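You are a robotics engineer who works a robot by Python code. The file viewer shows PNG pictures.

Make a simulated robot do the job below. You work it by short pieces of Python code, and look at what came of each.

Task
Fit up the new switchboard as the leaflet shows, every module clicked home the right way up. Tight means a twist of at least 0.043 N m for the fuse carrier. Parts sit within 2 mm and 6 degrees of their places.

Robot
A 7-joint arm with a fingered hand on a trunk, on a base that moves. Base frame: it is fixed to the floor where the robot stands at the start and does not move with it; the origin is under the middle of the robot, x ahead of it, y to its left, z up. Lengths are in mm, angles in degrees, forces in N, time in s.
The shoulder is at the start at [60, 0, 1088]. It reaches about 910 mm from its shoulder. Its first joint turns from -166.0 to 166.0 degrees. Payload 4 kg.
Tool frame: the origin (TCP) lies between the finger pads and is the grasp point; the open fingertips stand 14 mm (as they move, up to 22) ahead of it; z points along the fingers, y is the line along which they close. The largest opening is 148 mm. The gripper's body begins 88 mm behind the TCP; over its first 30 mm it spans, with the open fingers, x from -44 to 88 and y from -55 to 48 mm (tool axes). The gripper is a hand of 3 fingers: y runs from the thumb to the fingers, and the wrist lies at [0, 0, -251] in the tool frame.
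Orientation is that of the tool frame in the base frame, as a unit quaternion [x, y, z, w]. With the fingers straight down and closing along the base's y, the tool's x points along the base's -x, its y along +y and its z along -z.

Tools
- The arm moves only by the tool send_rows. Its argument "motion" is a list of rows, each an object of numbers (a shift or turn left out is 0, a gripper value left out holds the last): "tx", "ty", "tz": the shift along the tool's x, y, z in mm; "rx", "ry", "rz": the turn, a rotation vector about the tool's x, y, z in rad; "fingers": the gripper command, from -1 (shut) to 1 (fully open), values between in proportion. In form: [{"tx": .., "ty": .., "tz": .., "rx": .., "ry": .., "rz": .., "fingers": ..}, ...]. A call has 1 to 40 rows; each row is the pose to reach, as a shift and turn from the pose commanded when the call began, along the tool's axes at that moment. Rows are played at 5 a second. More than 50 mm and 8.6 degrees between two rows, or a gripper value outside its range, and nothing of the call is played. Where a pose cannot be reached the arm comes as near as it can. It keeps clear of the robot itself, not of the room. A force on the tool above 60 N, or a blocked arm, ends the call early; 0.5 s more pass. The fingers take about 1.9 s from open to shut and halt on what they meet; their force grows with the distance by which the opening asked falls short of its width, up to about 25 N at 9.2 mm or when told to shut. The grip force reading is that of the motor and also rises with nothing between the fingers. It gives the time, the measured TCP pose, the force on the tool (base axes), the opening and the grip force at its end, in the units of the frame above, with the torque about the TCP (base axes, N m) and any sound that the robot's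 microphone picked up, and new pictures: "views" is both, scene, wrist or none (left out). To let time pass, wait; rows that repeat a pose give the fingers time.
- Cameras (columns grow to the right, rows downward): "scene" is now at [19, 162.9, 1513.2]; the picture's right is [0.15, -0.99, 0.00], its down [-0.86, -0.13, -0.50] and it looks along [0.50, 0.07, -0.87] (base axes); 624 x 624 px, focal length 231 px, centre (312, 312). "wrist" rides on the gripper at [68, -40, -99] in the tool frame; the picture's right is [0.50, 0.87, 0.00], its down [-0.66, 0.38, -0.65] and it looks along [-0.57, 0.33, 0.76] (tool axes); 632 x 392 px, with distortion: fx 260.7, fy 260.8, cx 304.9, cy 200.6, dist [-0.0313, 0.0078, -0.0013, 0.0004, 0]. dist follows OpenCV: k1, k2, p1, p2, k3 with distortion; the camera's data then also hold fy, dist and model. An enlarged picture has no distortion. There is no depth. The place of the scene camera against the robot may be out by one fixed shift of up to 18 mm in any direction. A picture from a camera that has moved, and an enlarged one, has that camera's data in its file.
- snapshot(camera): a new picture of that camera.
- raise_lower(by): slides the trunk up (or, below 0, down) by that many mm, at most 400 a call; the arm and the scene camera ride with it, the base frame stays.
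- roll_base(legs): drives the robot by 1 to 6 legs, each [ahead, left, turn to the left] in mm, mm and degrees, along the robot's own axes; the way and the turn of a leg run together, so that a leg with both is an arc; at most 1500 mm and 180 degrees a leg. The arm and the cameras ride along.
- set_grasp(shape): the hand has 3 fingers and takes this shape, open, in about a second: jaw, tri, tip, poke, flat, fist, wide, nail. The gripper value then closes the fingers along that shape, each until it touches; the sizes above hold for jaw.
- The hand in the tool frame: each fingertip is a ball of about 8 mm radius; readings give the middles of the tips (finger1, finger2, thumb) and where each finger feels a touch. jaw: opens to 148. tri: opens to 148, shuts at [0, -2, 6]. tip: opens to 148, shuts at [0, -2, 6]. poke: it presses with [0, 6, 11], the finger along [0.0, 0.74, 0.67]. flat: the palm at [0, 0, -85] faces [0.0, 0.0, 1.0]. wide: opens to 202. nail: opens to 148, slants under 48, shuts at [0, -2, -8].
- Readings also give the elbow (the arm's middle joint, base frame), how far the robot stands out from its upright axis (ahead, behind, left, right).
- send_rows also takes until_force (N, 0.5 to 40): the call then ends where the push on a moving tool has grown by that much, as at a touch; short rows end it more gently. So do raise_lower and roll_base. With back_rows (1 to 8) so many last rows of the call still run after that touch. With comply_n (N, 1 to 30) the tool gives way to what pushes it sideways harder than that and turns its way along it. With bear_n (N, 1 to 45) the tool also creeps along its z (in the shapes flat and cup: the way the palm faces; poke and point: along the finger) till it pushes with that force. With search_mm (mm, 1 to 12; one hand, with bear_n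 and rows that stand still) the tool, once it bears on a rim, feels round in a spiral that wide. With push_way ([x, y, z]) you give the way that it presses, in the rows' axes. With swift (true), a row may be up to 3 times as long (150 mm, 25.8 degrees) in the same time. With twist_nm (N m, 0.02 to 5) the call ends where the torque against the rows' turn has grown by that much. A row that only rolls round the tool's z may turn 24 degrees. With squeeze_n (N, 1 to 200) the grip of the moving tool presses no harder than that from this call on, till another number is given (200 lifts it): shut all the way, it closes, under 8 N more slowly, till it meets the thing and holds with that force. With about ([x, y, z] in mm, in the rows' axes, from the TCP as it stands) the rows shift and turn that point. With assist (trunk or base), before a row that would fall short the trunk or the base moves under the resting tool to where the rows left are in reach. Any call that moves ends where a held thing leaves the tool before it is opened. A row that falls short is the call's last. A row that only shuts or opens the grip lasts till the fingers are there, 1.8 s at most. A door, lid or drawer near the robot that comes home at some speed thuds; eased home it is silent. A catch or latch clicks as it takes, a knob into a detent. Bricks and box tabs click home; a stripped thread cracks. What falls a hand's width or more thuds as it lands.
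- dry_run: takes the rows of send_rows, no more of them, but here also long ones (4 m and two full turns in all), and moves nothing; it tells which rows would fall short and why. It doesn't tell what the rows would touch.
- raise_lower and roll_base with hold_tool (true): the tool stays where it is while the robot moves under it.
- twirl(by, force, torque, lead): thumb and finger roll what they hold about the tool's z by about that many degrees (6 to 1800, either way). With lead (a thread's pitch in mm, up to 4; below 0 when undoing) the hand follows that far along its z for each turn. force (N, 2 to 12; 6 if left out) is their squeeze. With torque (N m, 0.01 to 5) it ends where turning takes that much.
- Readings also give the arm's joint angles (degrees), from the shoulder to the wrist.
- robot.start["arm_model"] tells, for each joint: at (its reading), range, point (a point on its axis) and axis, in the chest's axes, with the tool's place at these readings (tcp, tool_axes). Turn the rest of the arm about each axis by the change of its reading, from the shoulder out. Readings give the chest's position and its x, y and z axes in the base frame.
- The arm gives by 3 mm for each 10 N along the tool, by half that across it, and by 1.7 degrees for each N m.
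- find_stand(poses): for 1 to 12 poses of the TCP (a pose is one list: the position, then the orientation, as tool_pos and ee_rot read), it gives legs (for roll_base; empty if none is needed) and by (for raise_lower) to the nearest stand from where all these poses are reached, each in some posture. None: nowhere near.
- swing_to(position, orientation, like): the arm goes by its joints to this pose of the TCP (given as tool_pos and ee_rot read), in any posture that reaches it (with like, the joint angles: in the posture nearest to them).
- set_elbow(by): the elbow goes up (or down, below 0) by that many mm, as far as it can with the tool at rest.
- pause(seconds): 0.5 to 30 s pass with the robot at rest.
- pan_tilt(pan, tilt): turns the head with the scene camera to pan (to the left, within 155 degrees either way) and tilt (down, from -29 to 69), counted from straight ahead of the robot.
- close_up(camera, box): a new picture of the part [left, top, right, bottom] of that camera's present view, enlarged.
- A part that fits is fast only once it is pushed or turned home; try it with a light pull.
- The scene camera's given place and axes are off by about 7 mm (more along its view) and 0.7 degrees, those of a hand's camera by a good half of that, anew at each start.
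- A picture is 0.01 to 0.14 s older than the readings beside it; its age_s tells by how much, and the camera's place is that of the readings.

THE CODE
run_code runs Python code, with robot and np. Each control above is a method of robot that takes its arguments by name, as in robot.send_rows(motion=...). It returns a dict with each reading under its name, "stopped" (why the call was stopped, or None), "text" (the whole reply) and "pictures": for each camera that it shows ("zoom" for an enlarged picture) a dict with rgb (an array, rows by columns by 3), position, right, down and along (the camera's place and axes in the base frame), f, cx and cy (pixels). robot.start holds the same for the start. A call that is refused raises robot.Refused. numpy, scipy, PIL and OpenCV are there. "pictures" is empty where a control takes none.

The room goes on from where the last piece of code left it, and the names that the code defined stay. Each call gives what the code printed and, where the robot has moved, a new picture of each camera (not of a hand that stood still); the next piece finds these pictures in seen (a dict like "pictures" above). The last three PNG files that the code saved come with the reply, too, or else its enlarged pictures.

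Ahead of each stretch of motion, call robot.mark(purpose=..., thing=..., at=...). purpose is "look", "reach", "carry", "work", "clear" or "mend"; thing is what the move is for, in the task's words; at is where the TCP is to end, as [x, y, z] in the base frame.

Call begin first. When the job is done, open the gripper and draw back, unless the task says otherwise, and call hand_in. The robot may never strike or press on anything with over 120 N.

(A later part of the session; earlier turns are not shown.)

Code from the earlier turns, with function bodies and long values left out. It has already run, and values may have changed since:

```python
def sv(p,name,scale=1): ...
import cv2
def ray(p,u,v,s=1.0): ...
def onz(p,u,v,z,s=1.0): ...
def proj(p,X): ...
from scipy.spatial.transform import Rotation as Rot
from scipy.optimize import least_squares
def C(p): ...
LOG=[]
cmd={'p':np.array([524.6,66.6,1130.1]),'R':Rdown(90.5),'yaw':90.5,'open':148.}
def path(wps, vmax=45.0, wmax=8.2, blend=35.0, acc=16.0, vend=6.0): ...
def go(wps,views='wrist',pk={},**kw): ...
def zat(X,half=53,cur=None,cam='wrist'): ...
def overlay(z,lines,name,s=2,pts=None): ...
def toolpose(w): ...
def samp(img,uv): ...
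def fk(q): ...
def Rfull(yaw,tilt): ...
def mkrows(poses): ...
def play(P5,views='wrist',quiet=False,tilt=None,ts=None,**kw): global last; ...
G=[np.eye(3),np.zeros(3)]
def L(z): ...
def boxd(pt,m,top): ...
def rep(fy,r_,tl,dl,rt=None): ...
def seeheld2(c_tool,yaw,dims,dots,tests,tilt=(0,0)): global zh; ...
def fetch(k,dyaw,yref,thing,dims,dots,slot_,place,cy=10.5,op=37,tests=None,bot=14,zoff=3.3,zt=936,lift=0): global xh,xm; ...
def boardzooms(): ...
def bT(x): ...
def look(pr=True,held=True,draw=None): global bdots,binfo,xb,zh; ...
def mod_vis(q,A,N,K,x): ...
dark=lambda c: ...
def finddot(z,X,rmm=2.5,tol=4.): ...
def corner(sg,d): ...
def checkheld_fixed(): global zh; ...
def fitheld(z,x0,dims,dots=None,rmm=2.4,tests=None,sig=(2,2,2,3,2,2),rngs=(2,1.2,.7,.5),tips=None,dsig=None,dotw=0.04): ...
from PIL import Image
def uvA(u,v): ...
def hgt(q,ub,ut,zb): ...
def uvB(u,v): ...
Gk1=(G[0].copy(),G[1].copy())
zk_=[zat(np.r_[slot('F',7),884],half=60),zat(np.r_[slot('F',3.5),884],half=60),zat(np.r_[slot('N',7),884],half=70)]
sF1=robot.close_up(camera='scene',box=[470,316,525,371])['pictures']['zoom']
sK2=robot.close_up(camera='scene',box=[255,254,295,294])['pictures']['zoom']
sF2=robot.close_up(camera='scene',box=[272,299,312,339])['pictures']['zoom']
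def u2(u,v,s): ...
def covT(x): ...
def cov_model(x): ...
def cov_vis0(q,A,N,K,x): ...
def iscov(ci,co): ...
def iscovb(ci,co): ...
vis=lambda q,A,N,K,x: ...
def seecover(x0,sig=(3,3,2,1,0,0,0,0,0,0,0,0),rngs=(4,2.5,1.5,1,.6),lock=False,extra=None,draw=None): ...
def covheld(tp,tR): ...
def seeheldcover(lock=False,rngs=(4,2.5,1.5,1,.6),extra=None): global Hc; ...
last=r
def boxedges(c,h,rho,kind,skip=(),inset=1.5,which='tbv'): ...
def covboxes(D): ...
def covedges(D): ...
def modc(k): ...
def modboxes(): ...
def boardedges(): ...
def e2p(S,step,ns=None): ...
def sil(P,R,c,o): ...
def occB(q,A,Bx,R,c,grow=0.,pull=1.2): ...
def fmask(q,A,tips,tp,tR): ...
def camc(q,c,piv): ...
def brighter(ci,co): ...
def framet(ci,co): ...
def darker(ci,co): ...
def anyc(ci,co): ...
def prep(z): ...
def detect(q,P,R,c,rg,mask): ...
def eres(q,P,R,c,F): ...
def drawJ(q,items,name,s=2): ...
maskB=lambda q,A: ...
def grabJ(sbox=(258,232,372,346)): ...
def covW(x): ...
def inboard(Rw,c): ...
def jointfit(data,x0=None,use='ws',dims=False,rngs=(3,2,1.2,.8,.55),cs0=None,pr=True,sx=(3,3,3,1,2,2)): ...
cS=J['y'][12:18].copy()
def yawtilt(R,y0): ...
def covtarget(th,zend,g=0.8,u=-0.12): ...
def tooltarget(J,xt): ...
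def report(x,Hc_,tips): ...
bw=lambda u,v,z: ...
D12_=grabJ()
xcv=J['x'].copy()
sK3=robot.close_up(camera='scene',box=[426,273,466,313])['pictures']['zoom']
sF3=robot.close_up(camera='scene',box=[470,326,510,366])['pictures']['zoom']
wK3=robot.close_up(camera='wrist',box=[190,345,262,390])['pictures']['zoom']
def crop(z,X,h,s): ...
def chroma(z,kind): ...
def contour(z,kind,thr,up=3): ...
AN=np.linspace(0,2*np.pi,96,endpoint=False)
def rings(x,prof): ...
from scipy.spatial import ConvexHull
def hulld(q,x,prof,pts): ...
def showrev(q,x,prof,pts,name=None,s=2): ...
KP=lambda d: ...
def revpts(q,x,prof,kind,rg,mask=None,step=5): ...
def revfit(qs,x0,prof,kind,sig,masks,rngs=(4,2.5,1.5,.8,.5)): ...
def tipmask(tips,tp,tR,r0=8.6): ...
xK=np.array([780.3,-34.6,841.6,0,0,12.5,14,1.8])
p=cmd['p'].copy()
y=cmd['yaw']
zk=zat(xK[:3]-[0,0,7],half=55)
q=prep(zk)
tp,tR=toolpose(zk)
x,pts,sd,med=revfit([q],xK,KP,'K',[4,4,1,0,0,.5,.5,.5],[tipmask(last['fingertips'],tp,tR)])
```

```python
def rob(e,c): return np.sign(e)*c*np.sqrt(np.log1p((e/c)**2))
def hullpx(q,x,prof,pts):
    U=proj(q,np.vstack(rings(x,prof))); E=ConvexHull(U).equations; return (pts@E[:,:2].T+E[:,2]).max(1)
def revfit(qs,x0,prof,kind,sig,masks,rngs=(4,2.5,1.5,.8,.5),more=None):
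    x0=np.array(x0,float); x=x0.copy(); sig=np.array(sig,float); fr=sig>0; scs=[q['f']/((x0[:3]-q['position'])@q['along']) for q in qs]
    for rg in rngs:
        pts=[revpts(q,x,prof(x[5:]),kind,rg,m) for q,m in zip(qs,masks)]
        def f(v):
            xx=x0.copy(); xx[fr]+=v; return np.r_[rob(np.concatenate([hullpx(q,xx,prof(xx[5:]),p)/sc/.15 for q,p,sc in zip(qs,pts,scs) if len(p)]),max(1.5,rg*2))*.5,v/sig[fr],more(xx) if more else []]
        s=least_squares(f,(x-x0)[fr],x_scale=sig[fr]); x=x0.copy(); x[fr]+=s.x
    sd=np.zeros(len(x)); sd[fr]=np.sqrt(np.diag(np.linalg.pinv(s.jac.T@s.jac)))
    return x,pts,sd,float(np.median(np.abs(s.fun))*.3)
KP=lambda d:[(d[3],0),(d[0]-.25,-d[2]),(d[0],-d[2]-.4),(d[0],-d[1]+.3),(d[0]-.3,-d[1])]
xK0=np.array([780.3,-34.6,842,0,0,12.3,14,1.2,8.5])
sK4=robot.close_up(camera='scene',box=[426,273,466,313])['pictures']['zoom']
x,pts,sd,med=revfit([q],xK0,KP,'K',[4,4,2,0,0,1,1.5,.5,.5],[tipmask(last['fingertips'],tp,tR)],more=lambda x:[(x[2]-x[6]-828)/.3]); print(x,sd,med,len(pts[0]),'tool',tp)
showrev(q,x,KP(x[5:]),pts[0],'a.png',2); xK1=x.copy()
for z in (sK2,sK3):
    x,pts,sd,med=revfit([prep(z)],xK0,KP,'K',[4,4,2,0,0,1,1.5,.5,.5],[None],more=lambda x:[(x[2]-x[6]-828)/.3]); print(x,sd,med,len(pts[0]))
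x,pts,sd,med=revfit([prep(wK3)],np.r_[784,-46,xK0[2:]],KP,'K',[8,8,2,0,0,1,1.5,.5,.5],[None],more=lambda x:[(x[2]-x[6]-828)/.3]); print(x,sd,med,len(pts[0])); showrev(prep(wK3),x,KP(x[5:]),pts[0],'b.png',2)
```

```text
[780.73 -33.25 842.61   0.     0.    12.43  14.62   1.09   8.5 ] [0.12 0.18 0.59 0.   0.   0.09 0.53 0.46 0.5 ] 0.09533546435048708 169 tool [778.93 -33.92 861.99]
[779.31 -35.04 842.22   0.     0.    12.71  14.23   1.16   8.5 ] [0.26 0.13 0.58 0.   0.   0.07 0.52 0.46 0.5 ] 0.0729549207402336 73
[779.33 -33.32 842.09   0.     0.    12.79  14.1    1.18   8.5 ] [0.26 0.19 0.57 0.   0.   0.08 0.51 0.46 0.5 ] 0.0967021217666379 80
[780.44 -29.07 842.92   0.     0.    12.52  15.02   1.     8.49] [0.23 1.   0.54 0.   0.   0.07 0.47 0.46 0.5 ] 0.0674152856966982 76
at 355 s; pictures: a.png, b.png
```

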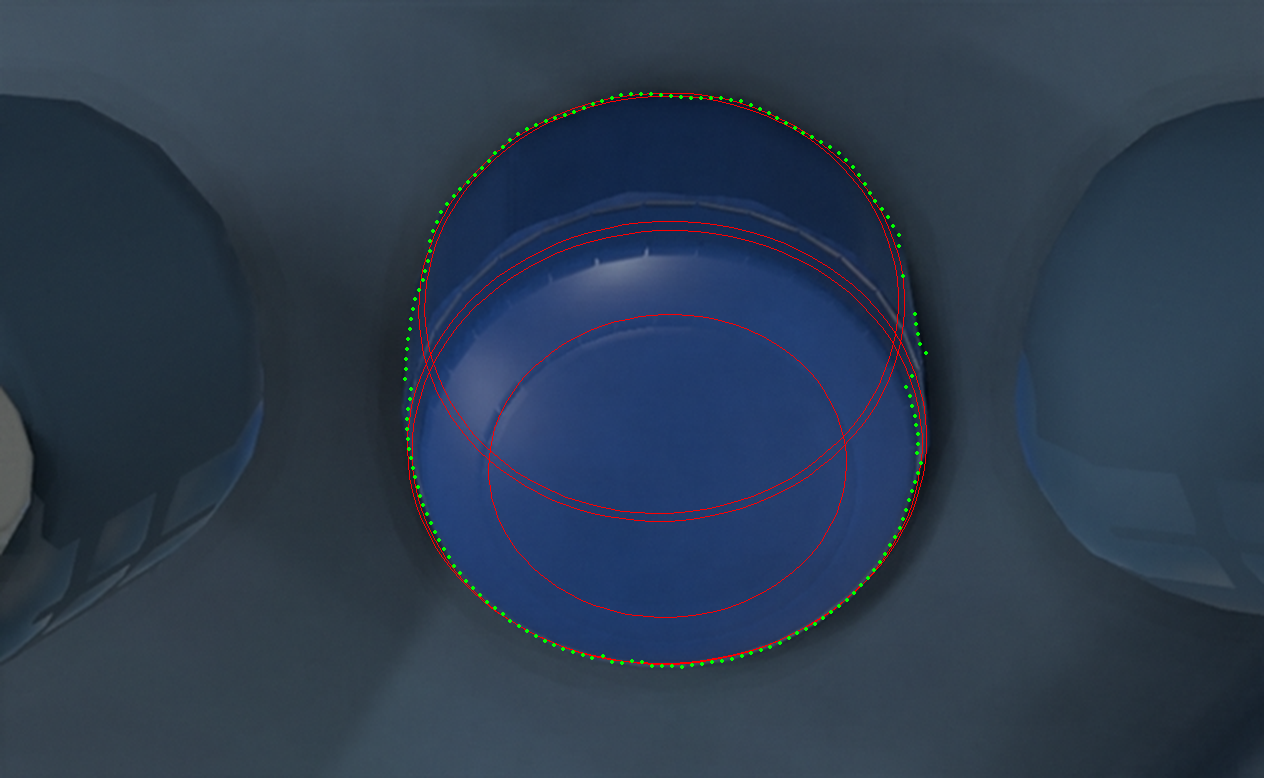

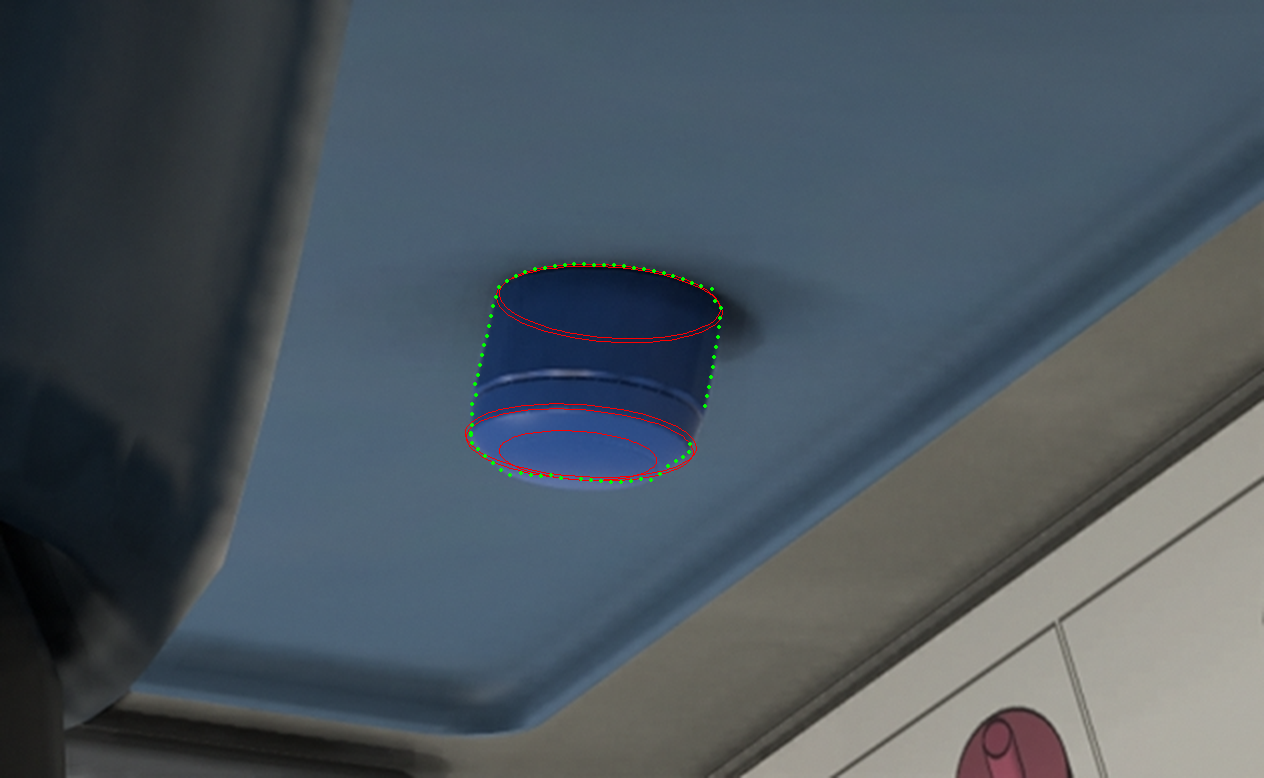

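```python
KP=lambda d:[(8.4,0),(d[2]-.35,-1.0),(d[2],-1.5),(d[0],-4.6),(d[0],-d[1]+.3),(d[0]-.3,-d[1])]
xK0=np.array([780.7,-33.3,843.3,0,0,12.55,15.3,12.15])
x,pts,sd,med=revfit([q],xK0,KP,'K',[4,4,2,0,0,1,1.5,.5],[tipmask(last['fingertips'],tp,tR)],more=lambda x:[(x[2]-x[6]-828)/.3]); print(x,sd,med); xK1=x.copy(); qK1=q
cmd['p']=tp.copy(); t=np.r_[x[:2],844.0]; y=cmd['yaw']; o=cmd['open']
P5=list(path([[*t[:2],t[2]+10,y,o],[*t,y,o]],vmax=20,acc=6,vend=3,blend=8))+[[*t,y,0]]
r=play(P5,squeeze_n=14); print(r['fingertips'])
zk=robot.close_up(camera='wrist',box=[250,140,366,212])['pictures']['zoom']; q=prep(zk); tp,tR=toolpose(zk)
x,pts,sd,med=revfit([q],xK1,KP,'K',[3,3,1,0,0,0,0,0],[tipmask(last['fingertips'],tp,tR)]); print(x,sd,med,len(pts[0]),'in tool',tR.T@(x[:3]-tp))
showrev(q,x,KP(x[5:]),pts[0],'a.png',2)
```

```text
[780.87 -33.47 843.16   0.     0.    12.66  15.16  11.92] [0.11 0.17 0.4  0.   0.   0.08 0.32 0.14] 0.04755458008591248
t=357.1 pos=[781.5, -33.6, 843.4] F=[-0.6, 0.2, -0.1] w=21.9 ff=9.9 touch=[[10.2, 5.5, 6.6], [-11.8, 6.8, 6.4], [0.7, -10.7, 7.0]] q=[24.9, 50.2, -1.8, 80.4, 2.0, 49.8, -24.5] 
[[15.0, 8.1, 5.8], [-16.5, 9.0, 5.3], [0.2, -16.4, 5.1]]
[781.69 -34.24 842.35   0.     0.    12.66  15.16  11.92] [0.11 0.17 0.28 0.   0.   0.   0.   0.  ] 0.05733034993605983 101 in tool [0.16 0.35 1.94]
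at 357 s; pictures: scene, wrist, a.png
```

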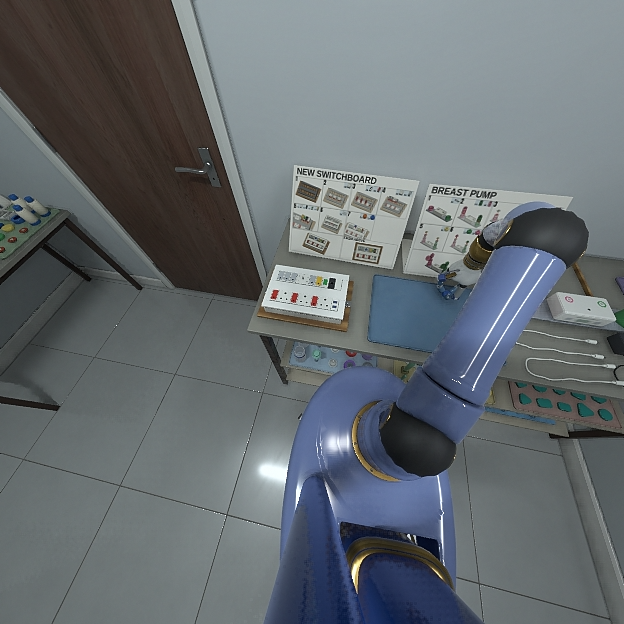

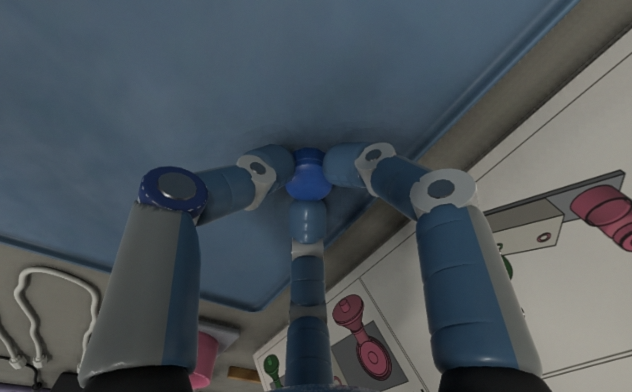

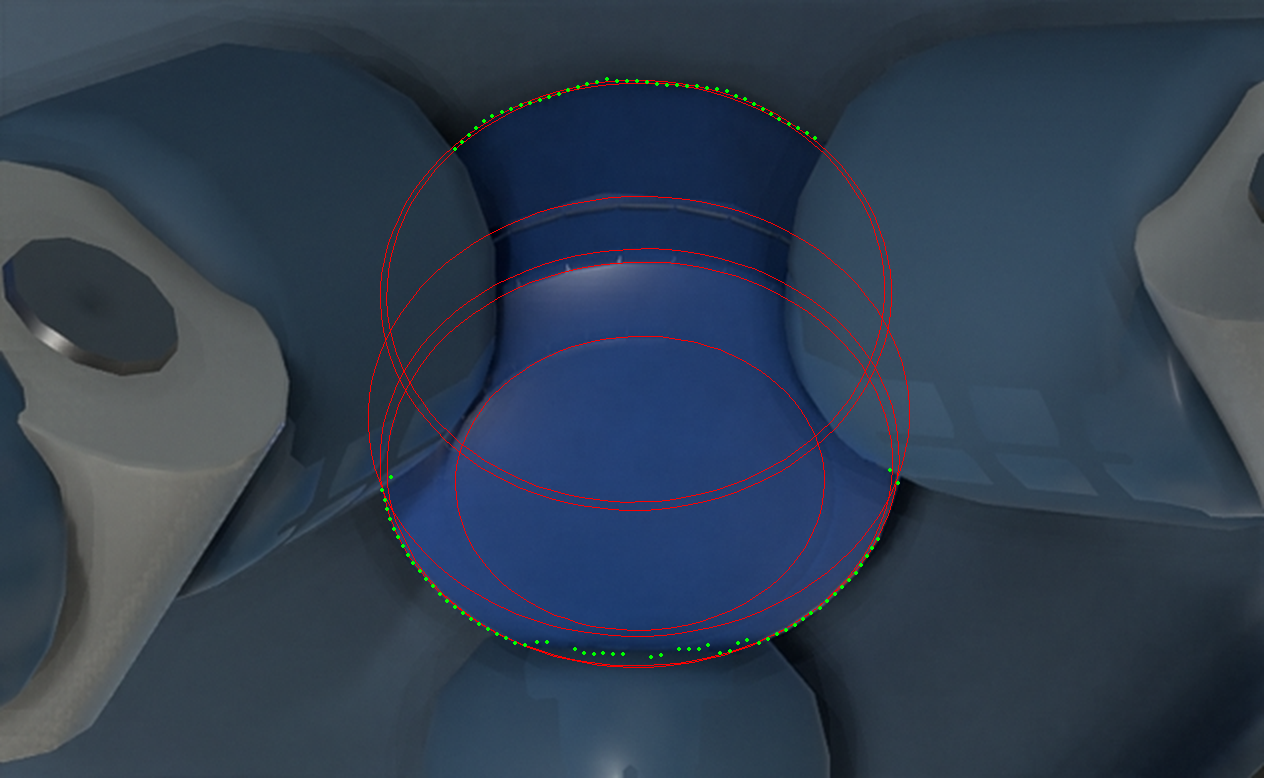

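```python
HK=dict(c=tR.T@(x[:3]-tp),a=tR.T@np.array([0,0,1.]),d=x[5:].copy())
# check the shaft in the earlier pictures
Jc=jointfit(D12_,x0=xcv,cs0=cS,rngs=(1.2,.8,.6,.5),pr=False)
im=Image.new('RGB',(1500,500))
SP=[(1.8,0),(2.5,-.7),(2.5,-10)]
zl=dict(zk_[1]); G[0],G[1]=Gk1; ql=C(L(zl))
for i,qq in enumerate([Jc['Qs'][-1],Jc['Qs'][6],ql]):
    xs=np.r_[bw(41.9,22.5,20),0,0]; s_=(10,5,2.5)[i]; o=showrev(qq,xs,SP,None,None,s_); u,v=(proj(qq,bw(41.9,22.5,15))[0]*s_).astype(int); im.paste(o.crop((u-250,v-250,u+250,v+250)),(500*i,0))
im.save('a.png')
cmd['p']=tp.copy(); p=cmd['p'].copy(); y=cmd['yaw']; t=bw(41.9,22.5,20+6+17.1)
robot.mark(purpose='carry',thing='blue knob',at=bw(41.9,22.5,27).tolist())
r=go([[p[0]-3,p[1]+8,935,y-2,0],[t[0]+1,t[1]-15,940,-46,0],[*t,-47,0]],pk=dict(blend=55)); print(r['fingertips'])
```

```text
t=359.9 pos=[752.1, 302.0, 941.0] F=[0.1, 0.7, -0.6] w=4.6 ff=0.0 touch=None q=[-15.4, 30.0, -5.3, 98.3, 3.9, 52.0, 40.9] ['heard: thud', 'stopped in row 12: the held thing left the tool; the commanded pose is now the measured one']
[[8.6, 5.7, 6.2], [-9.6, 5.9, 5.8], [-0.8, -10.4, 6.4]]
at 360 s; pictures: scene, wrist, a.png
```

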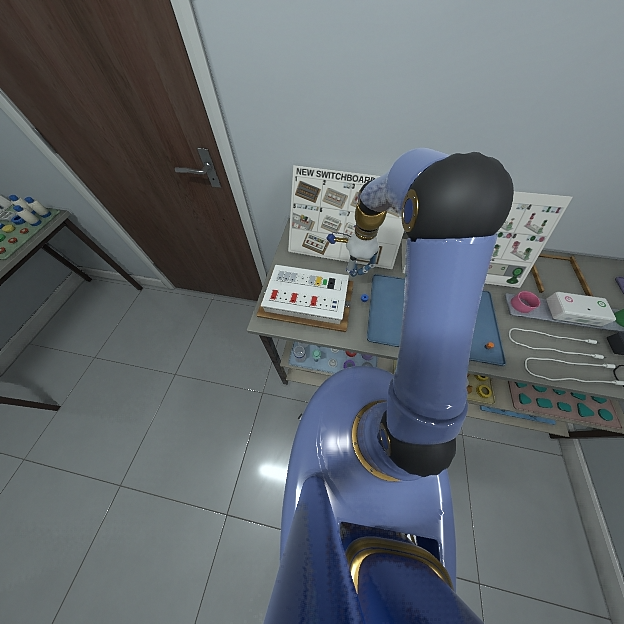

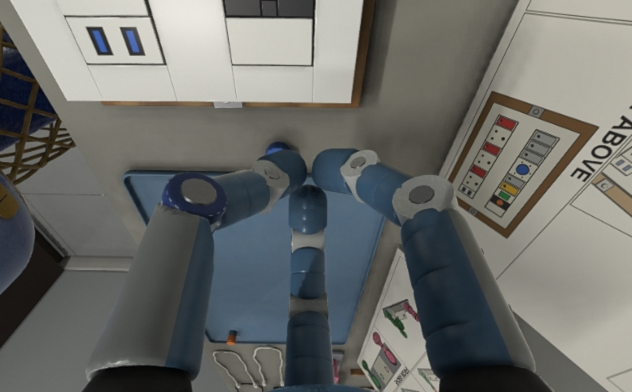

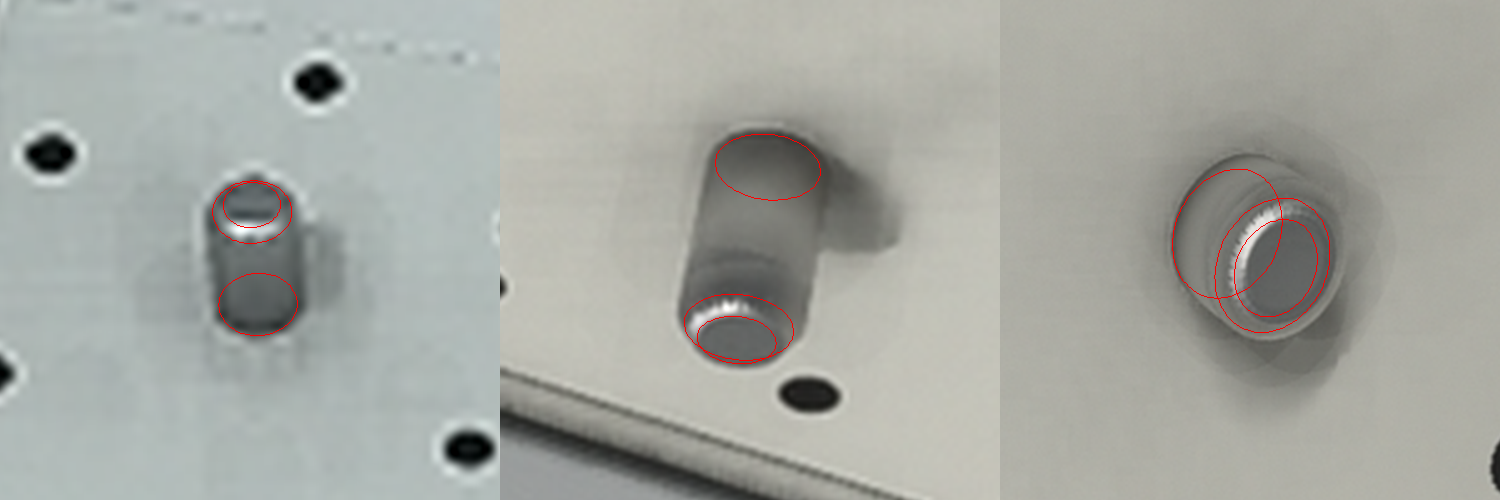

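```python
sK5=robot.close_up(camera='scene',box=[345,278,385,318])['pictures']['zoom']; sv(sK5,'a.png',1.6)
wK5=robot.close_up(camera='wrist',box=[226,115,331,180])['pictures']['zoom']; sv(wK5,'b.png',1.6)
sA=robot.close_up(camera='scene',box=[250,220,420,390])['pictures']['zoom']; sv(sA,'c.png',1.6)
print(last['text'])
```

```text
t: 359.9
tool_pos: [752.1, 302.0, 941.0]
ee_rot: [0.876, 0.482, 0.0, -0.004]
contact_force: [0.1, 0.7, -0.6]
moment: [-0.02, -0.02, 0.01]
grip_width: 4.6
finger_force: 0.0
shape: jaw
fingertips: [[8.6, 5.7, 6.2], [-9.6, 5.9, 5.8], [-0.8, -10.4, 6.4]]
joint angles: [-15.4, 30.0, -5.3, 98.3, 3.9, 52.0, 40.9]
elbow: [479.8, 254.6, 1361.6]
joints allow a turn about the tool's z of: [170.0, -260.0]
trunk travel left (down, up): [-525.0, 65.0]
robot x, y, heading: [225.5, 210.6, 0.1]
stands out: [578.0, 293.0, 338.0, 273.0]
chest position: [226.5, 205.4, 1089.5]
chest axes: [[1.0, 0.0015, 0.0], [-0.0015, 1.0, 0.0], [0.0, 0.0, 1.0]]
head pan, tilt: [8.6, 59.9]
heard: thud
stopped in row 12: the held thing left the tool; the commanded pose is now the measured one
at 360 s; pictures: a.png, b.png, c.png
```

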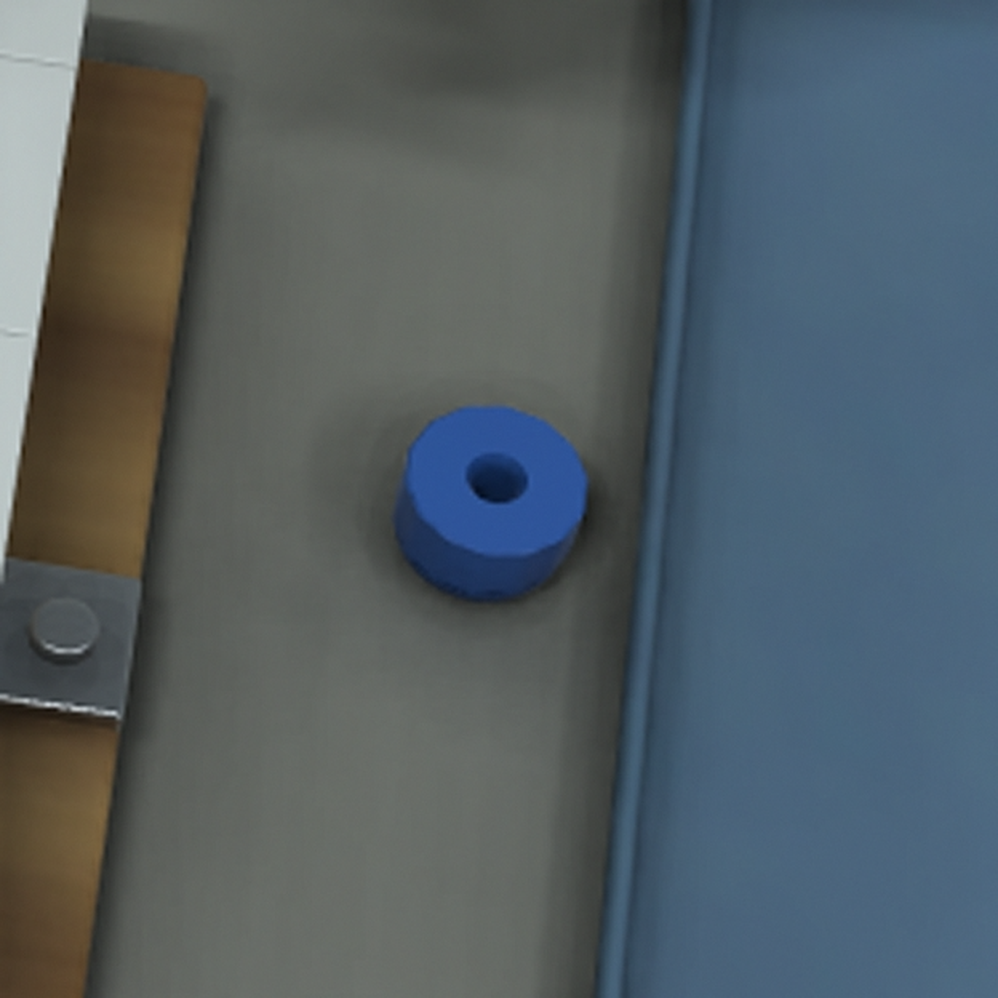

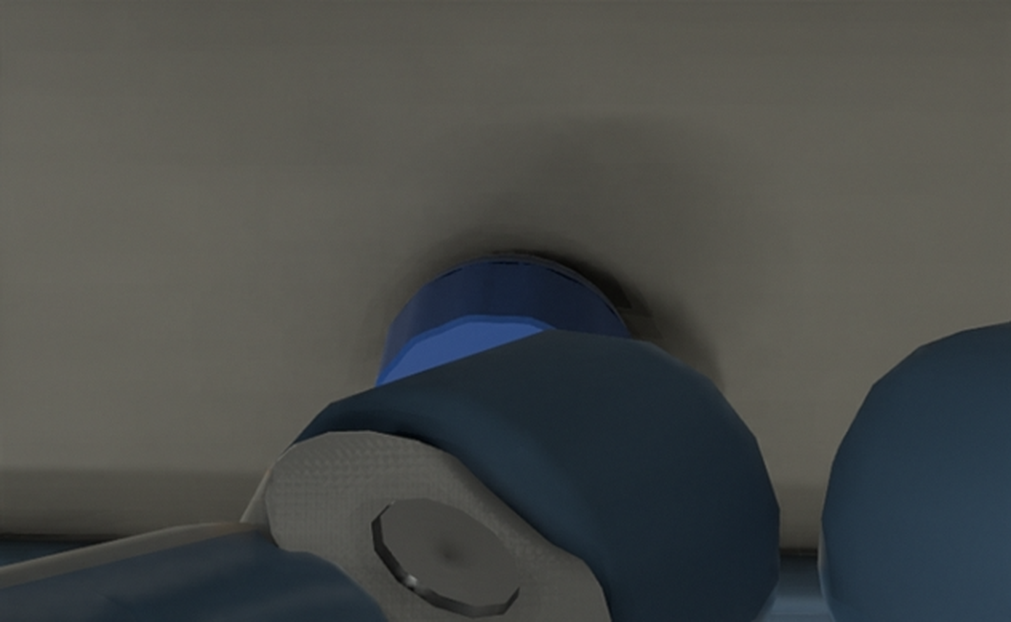

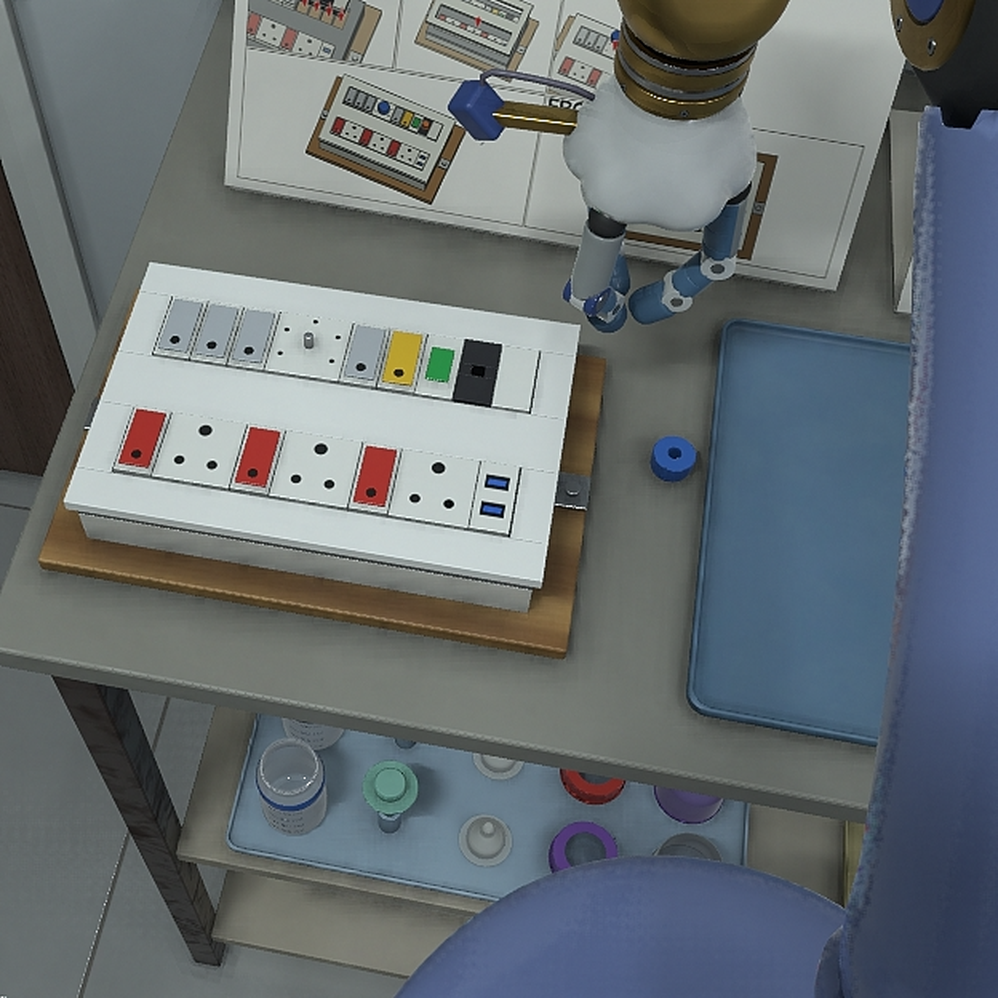

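```python
rG=[r_ for c_,r_,k_ in LOG if r_['t']==357.1][0]; wG=rG['pictures']['wrist']; qG=C(wG); tpG,tRG=toolpose(wG)
def onplane(q,uv,tp,tR,rad,off):
    o,d=ray(q,*uv); o=tR.T@(o-tp); d=tR.T@d; rad=np.array(rad); n=np.array([-rad[1],rad[0],0]); n*=np.sign(n@o)
    X=o+d*(off-n@o)/(n@d); return np.array([X@rad,X[2]]).round(1)
for w_ in (7,9):
    print(w_,'thumb hub',onplane(qG,(257,167),tpG,tRG,[0,-1,0],w_),'f1 hub',onplane(qG,(375,155),tpG,tRG,[.866,.5,0],w_),'knuckles',onplane(qG,(177,187),tpG,tRG,[0,-1,0],w_+1),onplane(qG,(443,187),tpG,tRG,[.866,.5,0],w_+1))
sv(wG,'a.png',2.4)
sT=robot.close_up(camera='scene',box=[352,262,412,322])['pictures']['zoom']; sv(sT,'b.png',1.8)
sT2=robot.close_up(camera='scene',box=[355,322,385,352])['pictures']['zoom']
wT=robot.close_up(camera='wrist',box=[105,150,211,216])['pictures']['zoom']
im=Image.new('RGB',(1560,624)); im.paste(Image.fromarray(sT2['rgb']),(0,0)); im.paste(Image.fromarray(wT['rgb']).resize((936,580),Image.LANCZOS),(624,0)); im.save('c.png')
xU0=np.array([712,245,823,180,0,12.66,15.16,11.92]); xU0[:2]=onz(C(sK5),*uvB(497,480),838.2)[:2]; print(xU0)
x,pts,sd,med=revfit([prep(sK5)],xU0,KP,'K',[4,4,.3,0,0,0,0,0],[None]); print(x,sd,med); xU=x
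```

```text
Traceback (most recent call last):
  File "code151", line 6, in <module>
    print(w_,'thumb hub',onplane(qG,(257,167),tpG,tRG,[0,-1,0],w_),'f1 hub',onplane(qG,(375,155),tpG,tRG,[.866,.5,0],w_),'knuckles',onplane(qG,(177,187),tpG,tRG,[0,-1,0],w_+1),onplane(qG,(443,187),tpG,tRG,[.866,.5,0],w_+1))
                         ~~~~~~~^^^^^^^^^^^^^^^^^^^^^^^^^^^^^^^^^^
  File "code151", line 3, in onplane
    o,d=ray(q,*uv); o=tR.T@(o-tp); d=tR.T@d; rad=np.array(rad); n=np.array([-rad[1],rad[0],0]); n*=np.sign(n@o)
                                                                                                ^^^^^^^^^^^^^^^
numpy._core._exceptions._UFuncOutputCastingError: Cannot cast ufunc 'multiply' output from dtype('float64') to dtype('int64') with casting rule 'same_kind'
at 360 s; pictures: none, as the robot has not moved
```

```python
def onplane(q,uv,tp,tR,rad,off):
    o,d=ray(q,*uv); o=tR.T@(o-tp); d=tR.T@d; rad=np.array(rad,float); n=np.array([-rad[1],rad[0],0.]); n*=np.sign(n@o)
    X=o+d*(off-n@o)/(n@d); return np.array([X@rad,X[2]]).round(1)
for w_ in (7,9):
    print(w_,'thumb hub',onplane(qG,(257,167),tpG,tRG,[0,-1,0],w_),'f1 hub',onplane(qG,(375,155),tpG,tRG,[.866,.5,0],w_),'knuckles',onplane(qG,(177,187),tpG,tRG,[0,-1,0],w_+1),onplane(qG,(443,187),tpG,tRG,[.866,.5,0],w_+1))
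sv(wG,'a.png',2.4)
sT=robot.close_up(camera='scene',box=[352,262,412,322])['pictures']['zoom']; sv(sT,'b.png',1.8)
sT2=robot.close_up(camera='scene',box=[355,322,385,352])['pictures']['zoom']
wT=robot.close_up(camera='wrist',box=[105,150,211,216])['pictures']['zoom']
im=Image.new('RGB',(1560,624)); im.paste(Image.fromarray(sT2['rgb']),(0,0)); im.paste(Image.fromarray(wT['rgb']).resize((936,580),Image.LANCZOS),(624,0)); im.save('c.png')
xU0=np.array([712,245,823,180,0,12.66,15.16,11.92]); xU0[:2]=onz(C(sK5),*uvB(497,480),838.2)[:2]; print(xU0)
x,pts,sd,med=revfit([prep(sK5)],xU0,KP,'K',[4,4,.3,0,0,0,0,0],[None]); print(x,sd,med); xU=x
```

```text
7 thumb hub [ 28.1 -12.6] f1 hub [34.8 -8.5] knuckles [ 49.6 -40.6] [ 49.5 -40. ]
9 thumb hub [ 28.5 -15.5] f1 hub [ 34.9 -11.5] knuckles [ 49.3 -42.7] [ 49.1 -41.9]
[722.27 253.66 823.   180.     0.    12.66  15.16  11.92]
[722.5  253.71 823.04 180.     0.    12.66  15.16  11.92] [0.22 0.08 0.3  0.   0.   0.   0.   0.  ] 0.09853307776768172
at 360 s; pictures: a.png, b.png, c.png
```

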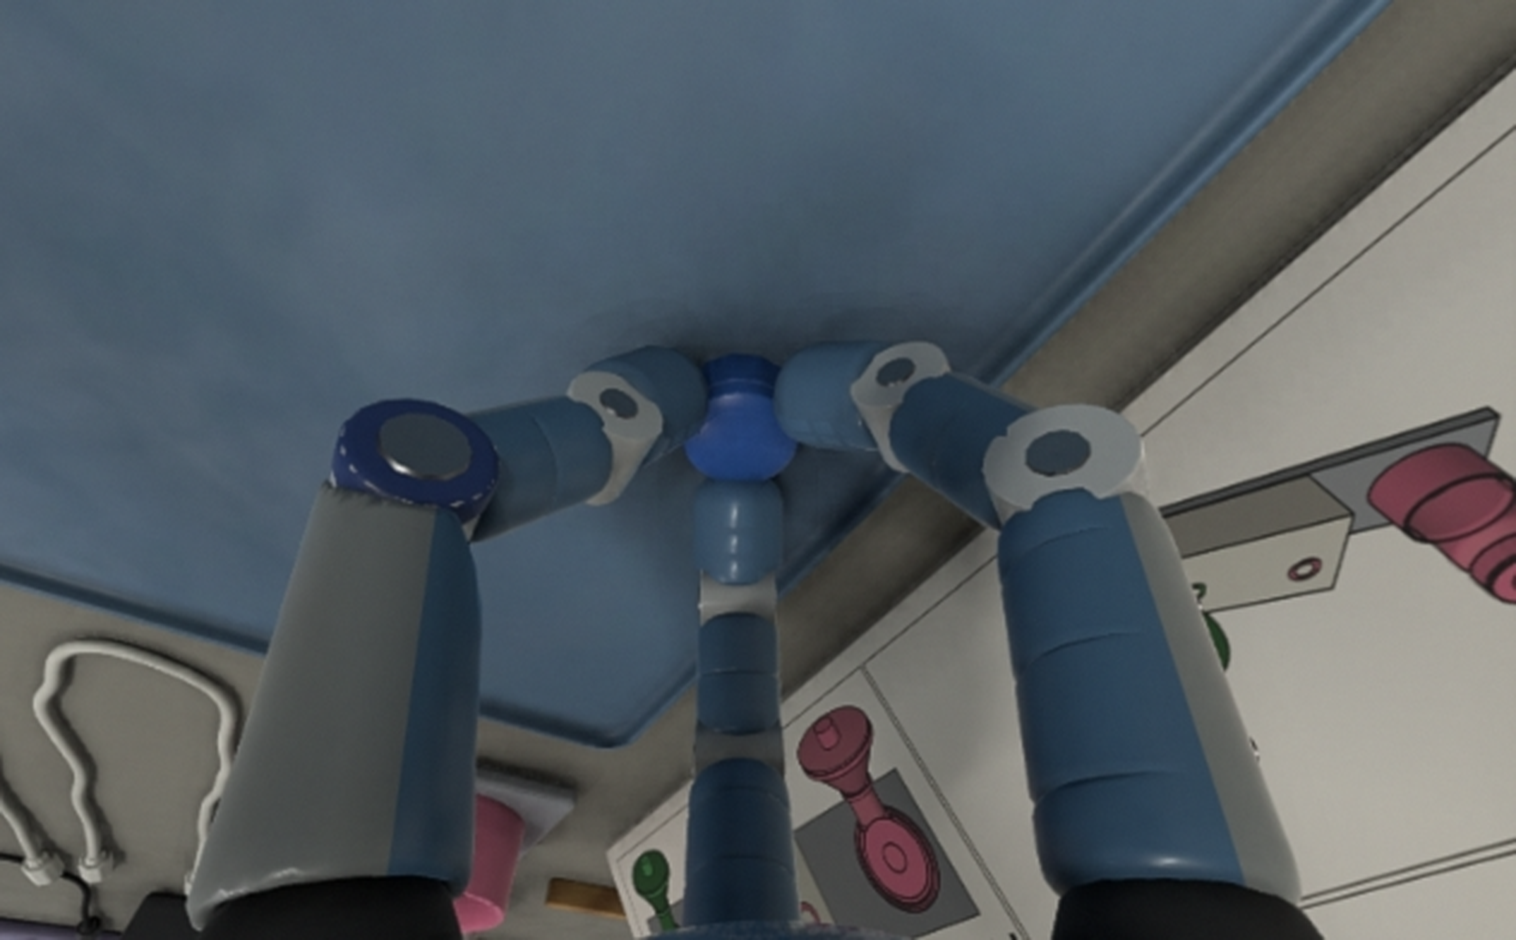

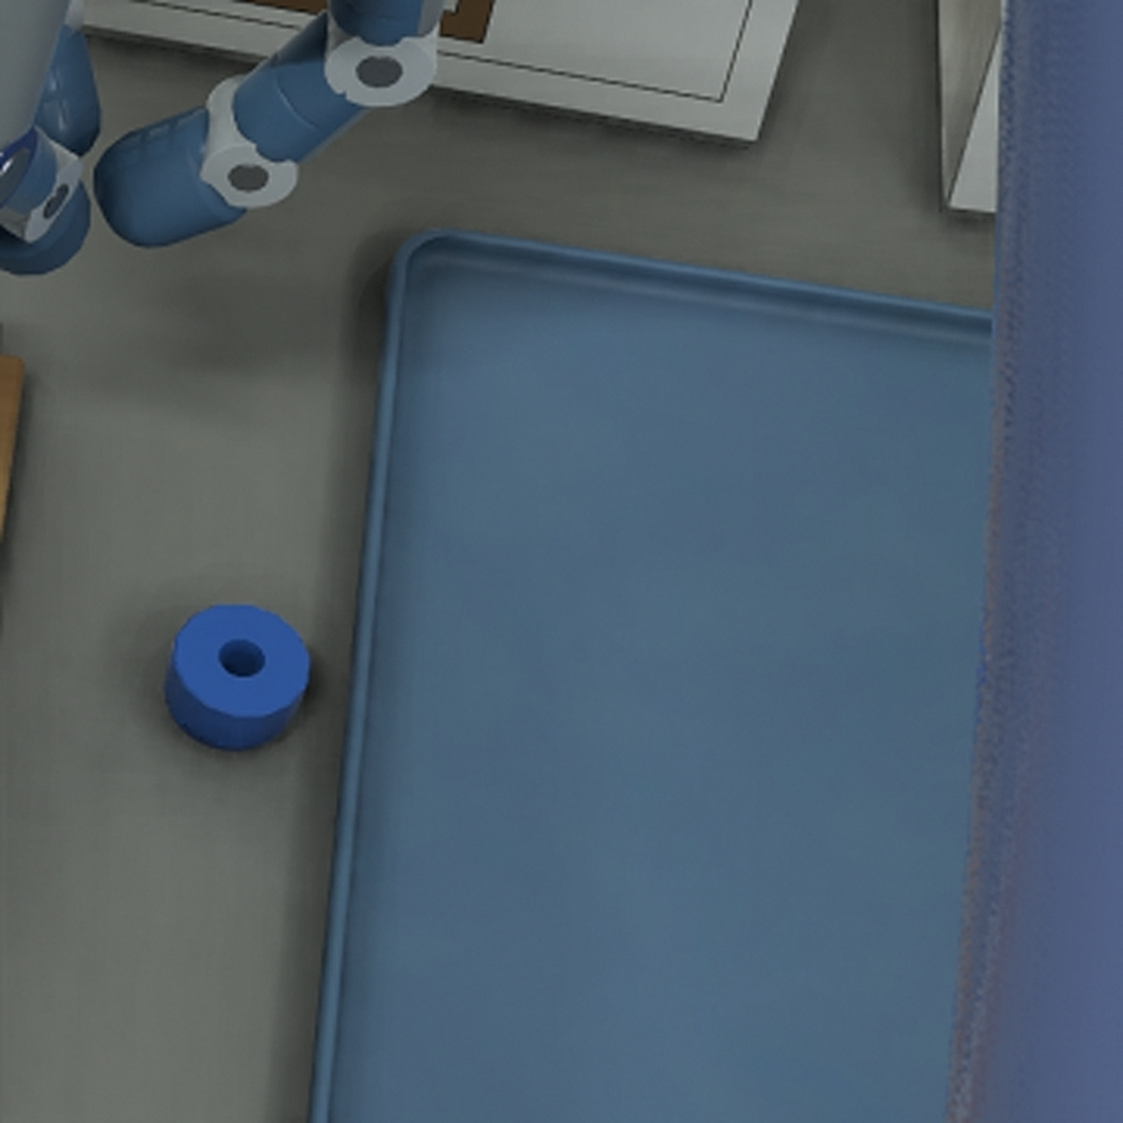

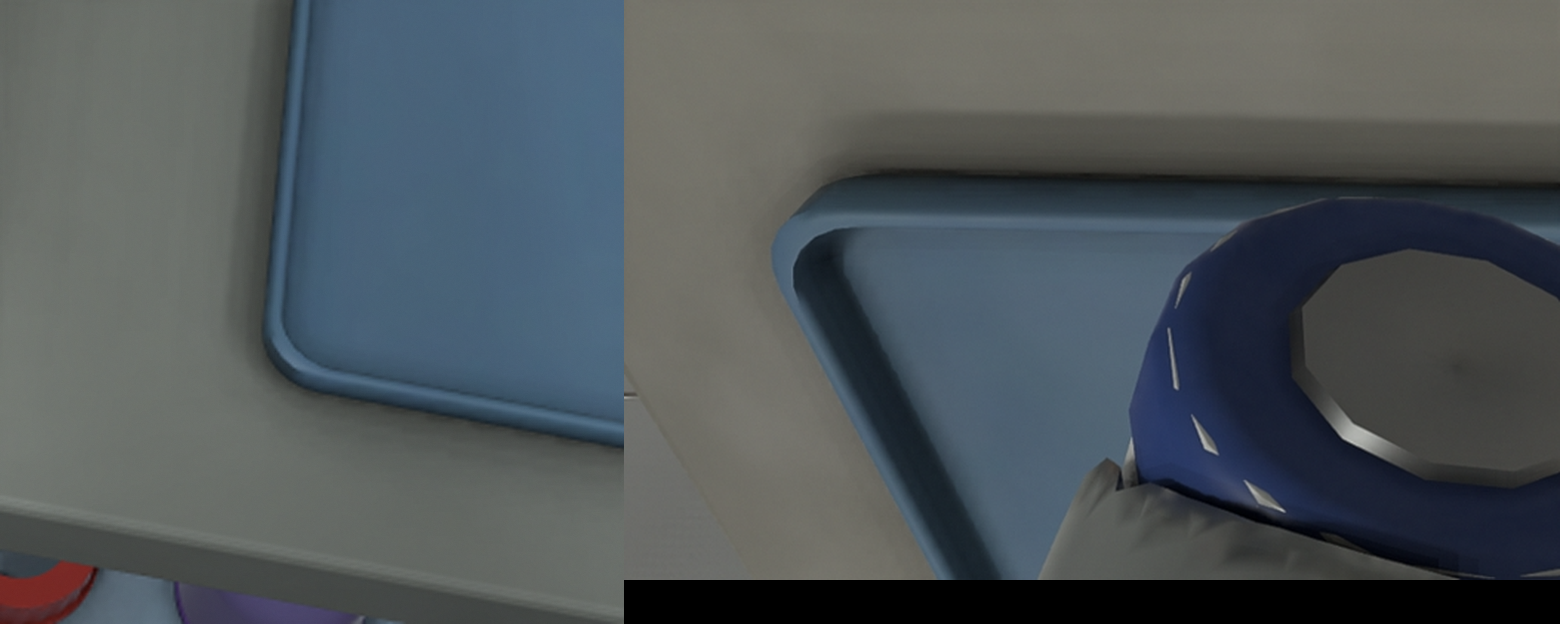

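```python
qT=C(sT); qw=C(wT); qT2=C(sT2)
uw=lambda u,v: u2(u-624,v,936/632)
for z_ in (823,825):
    print('outer foot',onz(qw,*uw(950,174),z_),onz(qw,*uw(1250,178),z_))
def profile(q,u0,v,du,s):
    f=q['rgb'].astype(float); a,b=u2(u0,v,s); us_=np.arange(int(a)-du,int(a)+du); return us_,f[int(b)-2:int(b)+3,us_].mean(0),b
for v in (500,700,900,1080):
    u0=np.interp(v,[300,1100],[396,320]); us_,pr,b=profile(qT,u0,v,16,1.8); g=np.linalg.norm(np.diff(pr,axis=0),axis=1)
    print(v,[(round(float(onz(qT,u+.5,b,833)[1]),1),int(gg)) for u,gg in zip(us_,g) if gg>5],onz(qT,*u2(u0,v,1.8),833).round(1))
print('top outer, near corner',onz(qT2,292,20,833),onz(qT2,266,300,833),'inner',onz(qT2,311,20,833),onz(qT2,286,300,833))
for z_ in (831,833,835): print(z_,'inner top edge in wrist',onz(qw,*uw(950,228),z_),onz(qw,*uw(1200,232),z_))
w=robot.snapshot(camera='wrist')['pictures']['wrist']; tp,tR=toolpose(w); y_,tl_=yawtilt(tR,-32); print(tp,y_,tl_)
cmd.update(p=(tp+np.array(last['tool_pos']))/2,yaw=float(y_),tilt=np.zeros(2),open=0.); cmd['R']=Rfull(cmd['yaw'],cmd['tilt'])
print(Rfull(-93,(62,0)))
ps=[([722.5,253.7,865],Rfull(-93,(0,0)),31),([722.5,253.7,841],Rfull(-93,(0,0)),31),([720,235,870],Rfull(-93,(20,0)),31),([720,215,860],Rfull(-93,(62,0)),31),([720,215,847],Rfull(-93,(62,0)),31)]
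print(robot.dry_run(motion=mkrows(ps))['text'])
```

```text
outer foot [581.59 239.2  823.  ] [616.53 237.49 823.  ]
outer foot [583.16 240.49 825.  ] [617.78 238.8  825.  ]
500 [(230.7, 12), (230.3, 14), (230.0, 5), (229.6, 11), (229.3, 13), (229.0, 18), (228.6, 15), (228.3, 11), (227.2, 9), (226.9, 21), (226.5, 15), (225.5, 9)] [767.1 228.  833. ]
700 [(232.9, 5), (232.5, 5), (232.2, 11), (231.8, 14), (231.5, 17), (231.2, 13), (230.8, 8), (229.8, 11), (229.5, 15), (229.1, 12), (228.5, 6), (228.1, 7)] [719.8 230.8 833. ]
900 [(235.9, 7), (235.6, 18), (235.2, 6), (234.9, 20), (234.6, 12), (234.2, 14), (233.9, 13), (233.6, 10), (232.3, 13), (232.0, 15), (231.6, 10), (231.0, 8)] [675.  233.4 833. ]
1080 [(238.2, 6), (237.9, 8), (237.6, 16), (237.3, 6), (236.9, 20), (236.6, 22), (236.3, 11), (236.0, 13), (235.7, 9), (234.4, 19), (234.1, 21), (233.4, 5), (233.1, 6)] [636.7 235.6 833. ]
top outer, near corner [640.06 237.12 833.  ] [574.54 240.76 833.  ] inner [640.63 233.16 833.  ] [575.11 236.77 833.  ]
831 inner top edge in wrist [584.54 237.05 831.  ] [613.09 235.55 831.  ]
833 inner top edge in wrist [586.14 238.41 833.  ] [614.42 236.93 833.  ]
835 inner top edge in wrist [587.74 239.77 835.  ] [615.75 238.3  835.  ]
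[751.69 302.48 941.12] -32.389285140301666 [0.33 0.05]
[[ 1.   -0.02  0.05]
 [-0.05 -0.47  0.88]
 [ 0.   -0.88 -0.47]]
every row is in reach
fingertips at the last pose, as now bent (base frame): [[729.0, 218.0, 839.0], [710.0, 218.0, 838.0], [720.0, 225.0, 853.0]]
at 360 s; pictures: scene, wrist
```

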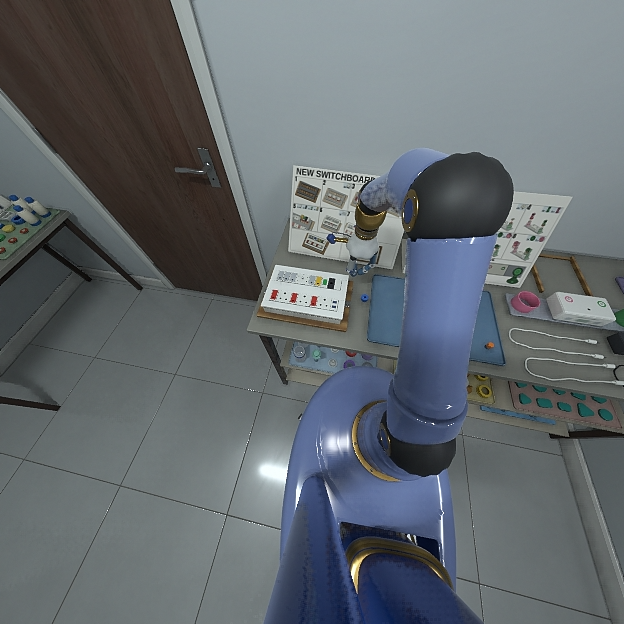

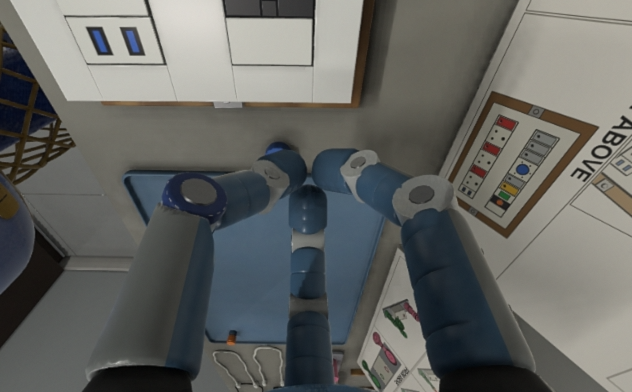

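```python
robot.mark(purpose='mend',thing='blue knob',at=[723,254,842])
r=go([[724,254,912,-90,31],[723,254.2,865,-93,31]],pk=dict(blend=30))
zk=robot.close_up(camera='wrist',box=[250,110,366,200])['pictures']['zoom']; q=prep(zk); tp,tR=toolpose(zk)
x,pts,sd,med=revfit([q],xU,KP,'K',[4,4,3,0,0,0,0,0],[tipmask(last['fingertips'],tp,tR)]); print(x,sd,med,len(pts[0]),'tool',tp,tp-cmd['p'],yawtilt(tR,-93)); xU1=x.copy()
showrev(q,x,KP(x[5:]),pts[0],'a.png',2)
```

```text
t=362.4 pos=[723.3, 254.6, 863.3] F=[-0.5, 0.8, 0.0] w=30.0 ff=0.0 touch=None q=[-19.8, 34.7, -17.4, 109.3, 16.5, 38.8, 85.2] 
[724.05 253.62 821.75 180.     0.    12.66  15.16  11.92] [0.25 0.15 0.42 0.   0.   0.   0.   0.  ] 0.12994669966187822 91 tool [724.04 256.7  864.42] [ 1.04  2.5  -0.58] (np.float64(-92.74134088696623), array([ 0.37, -0.3 ]))
at 362 s; pictures: scene, wrist, a.png
```

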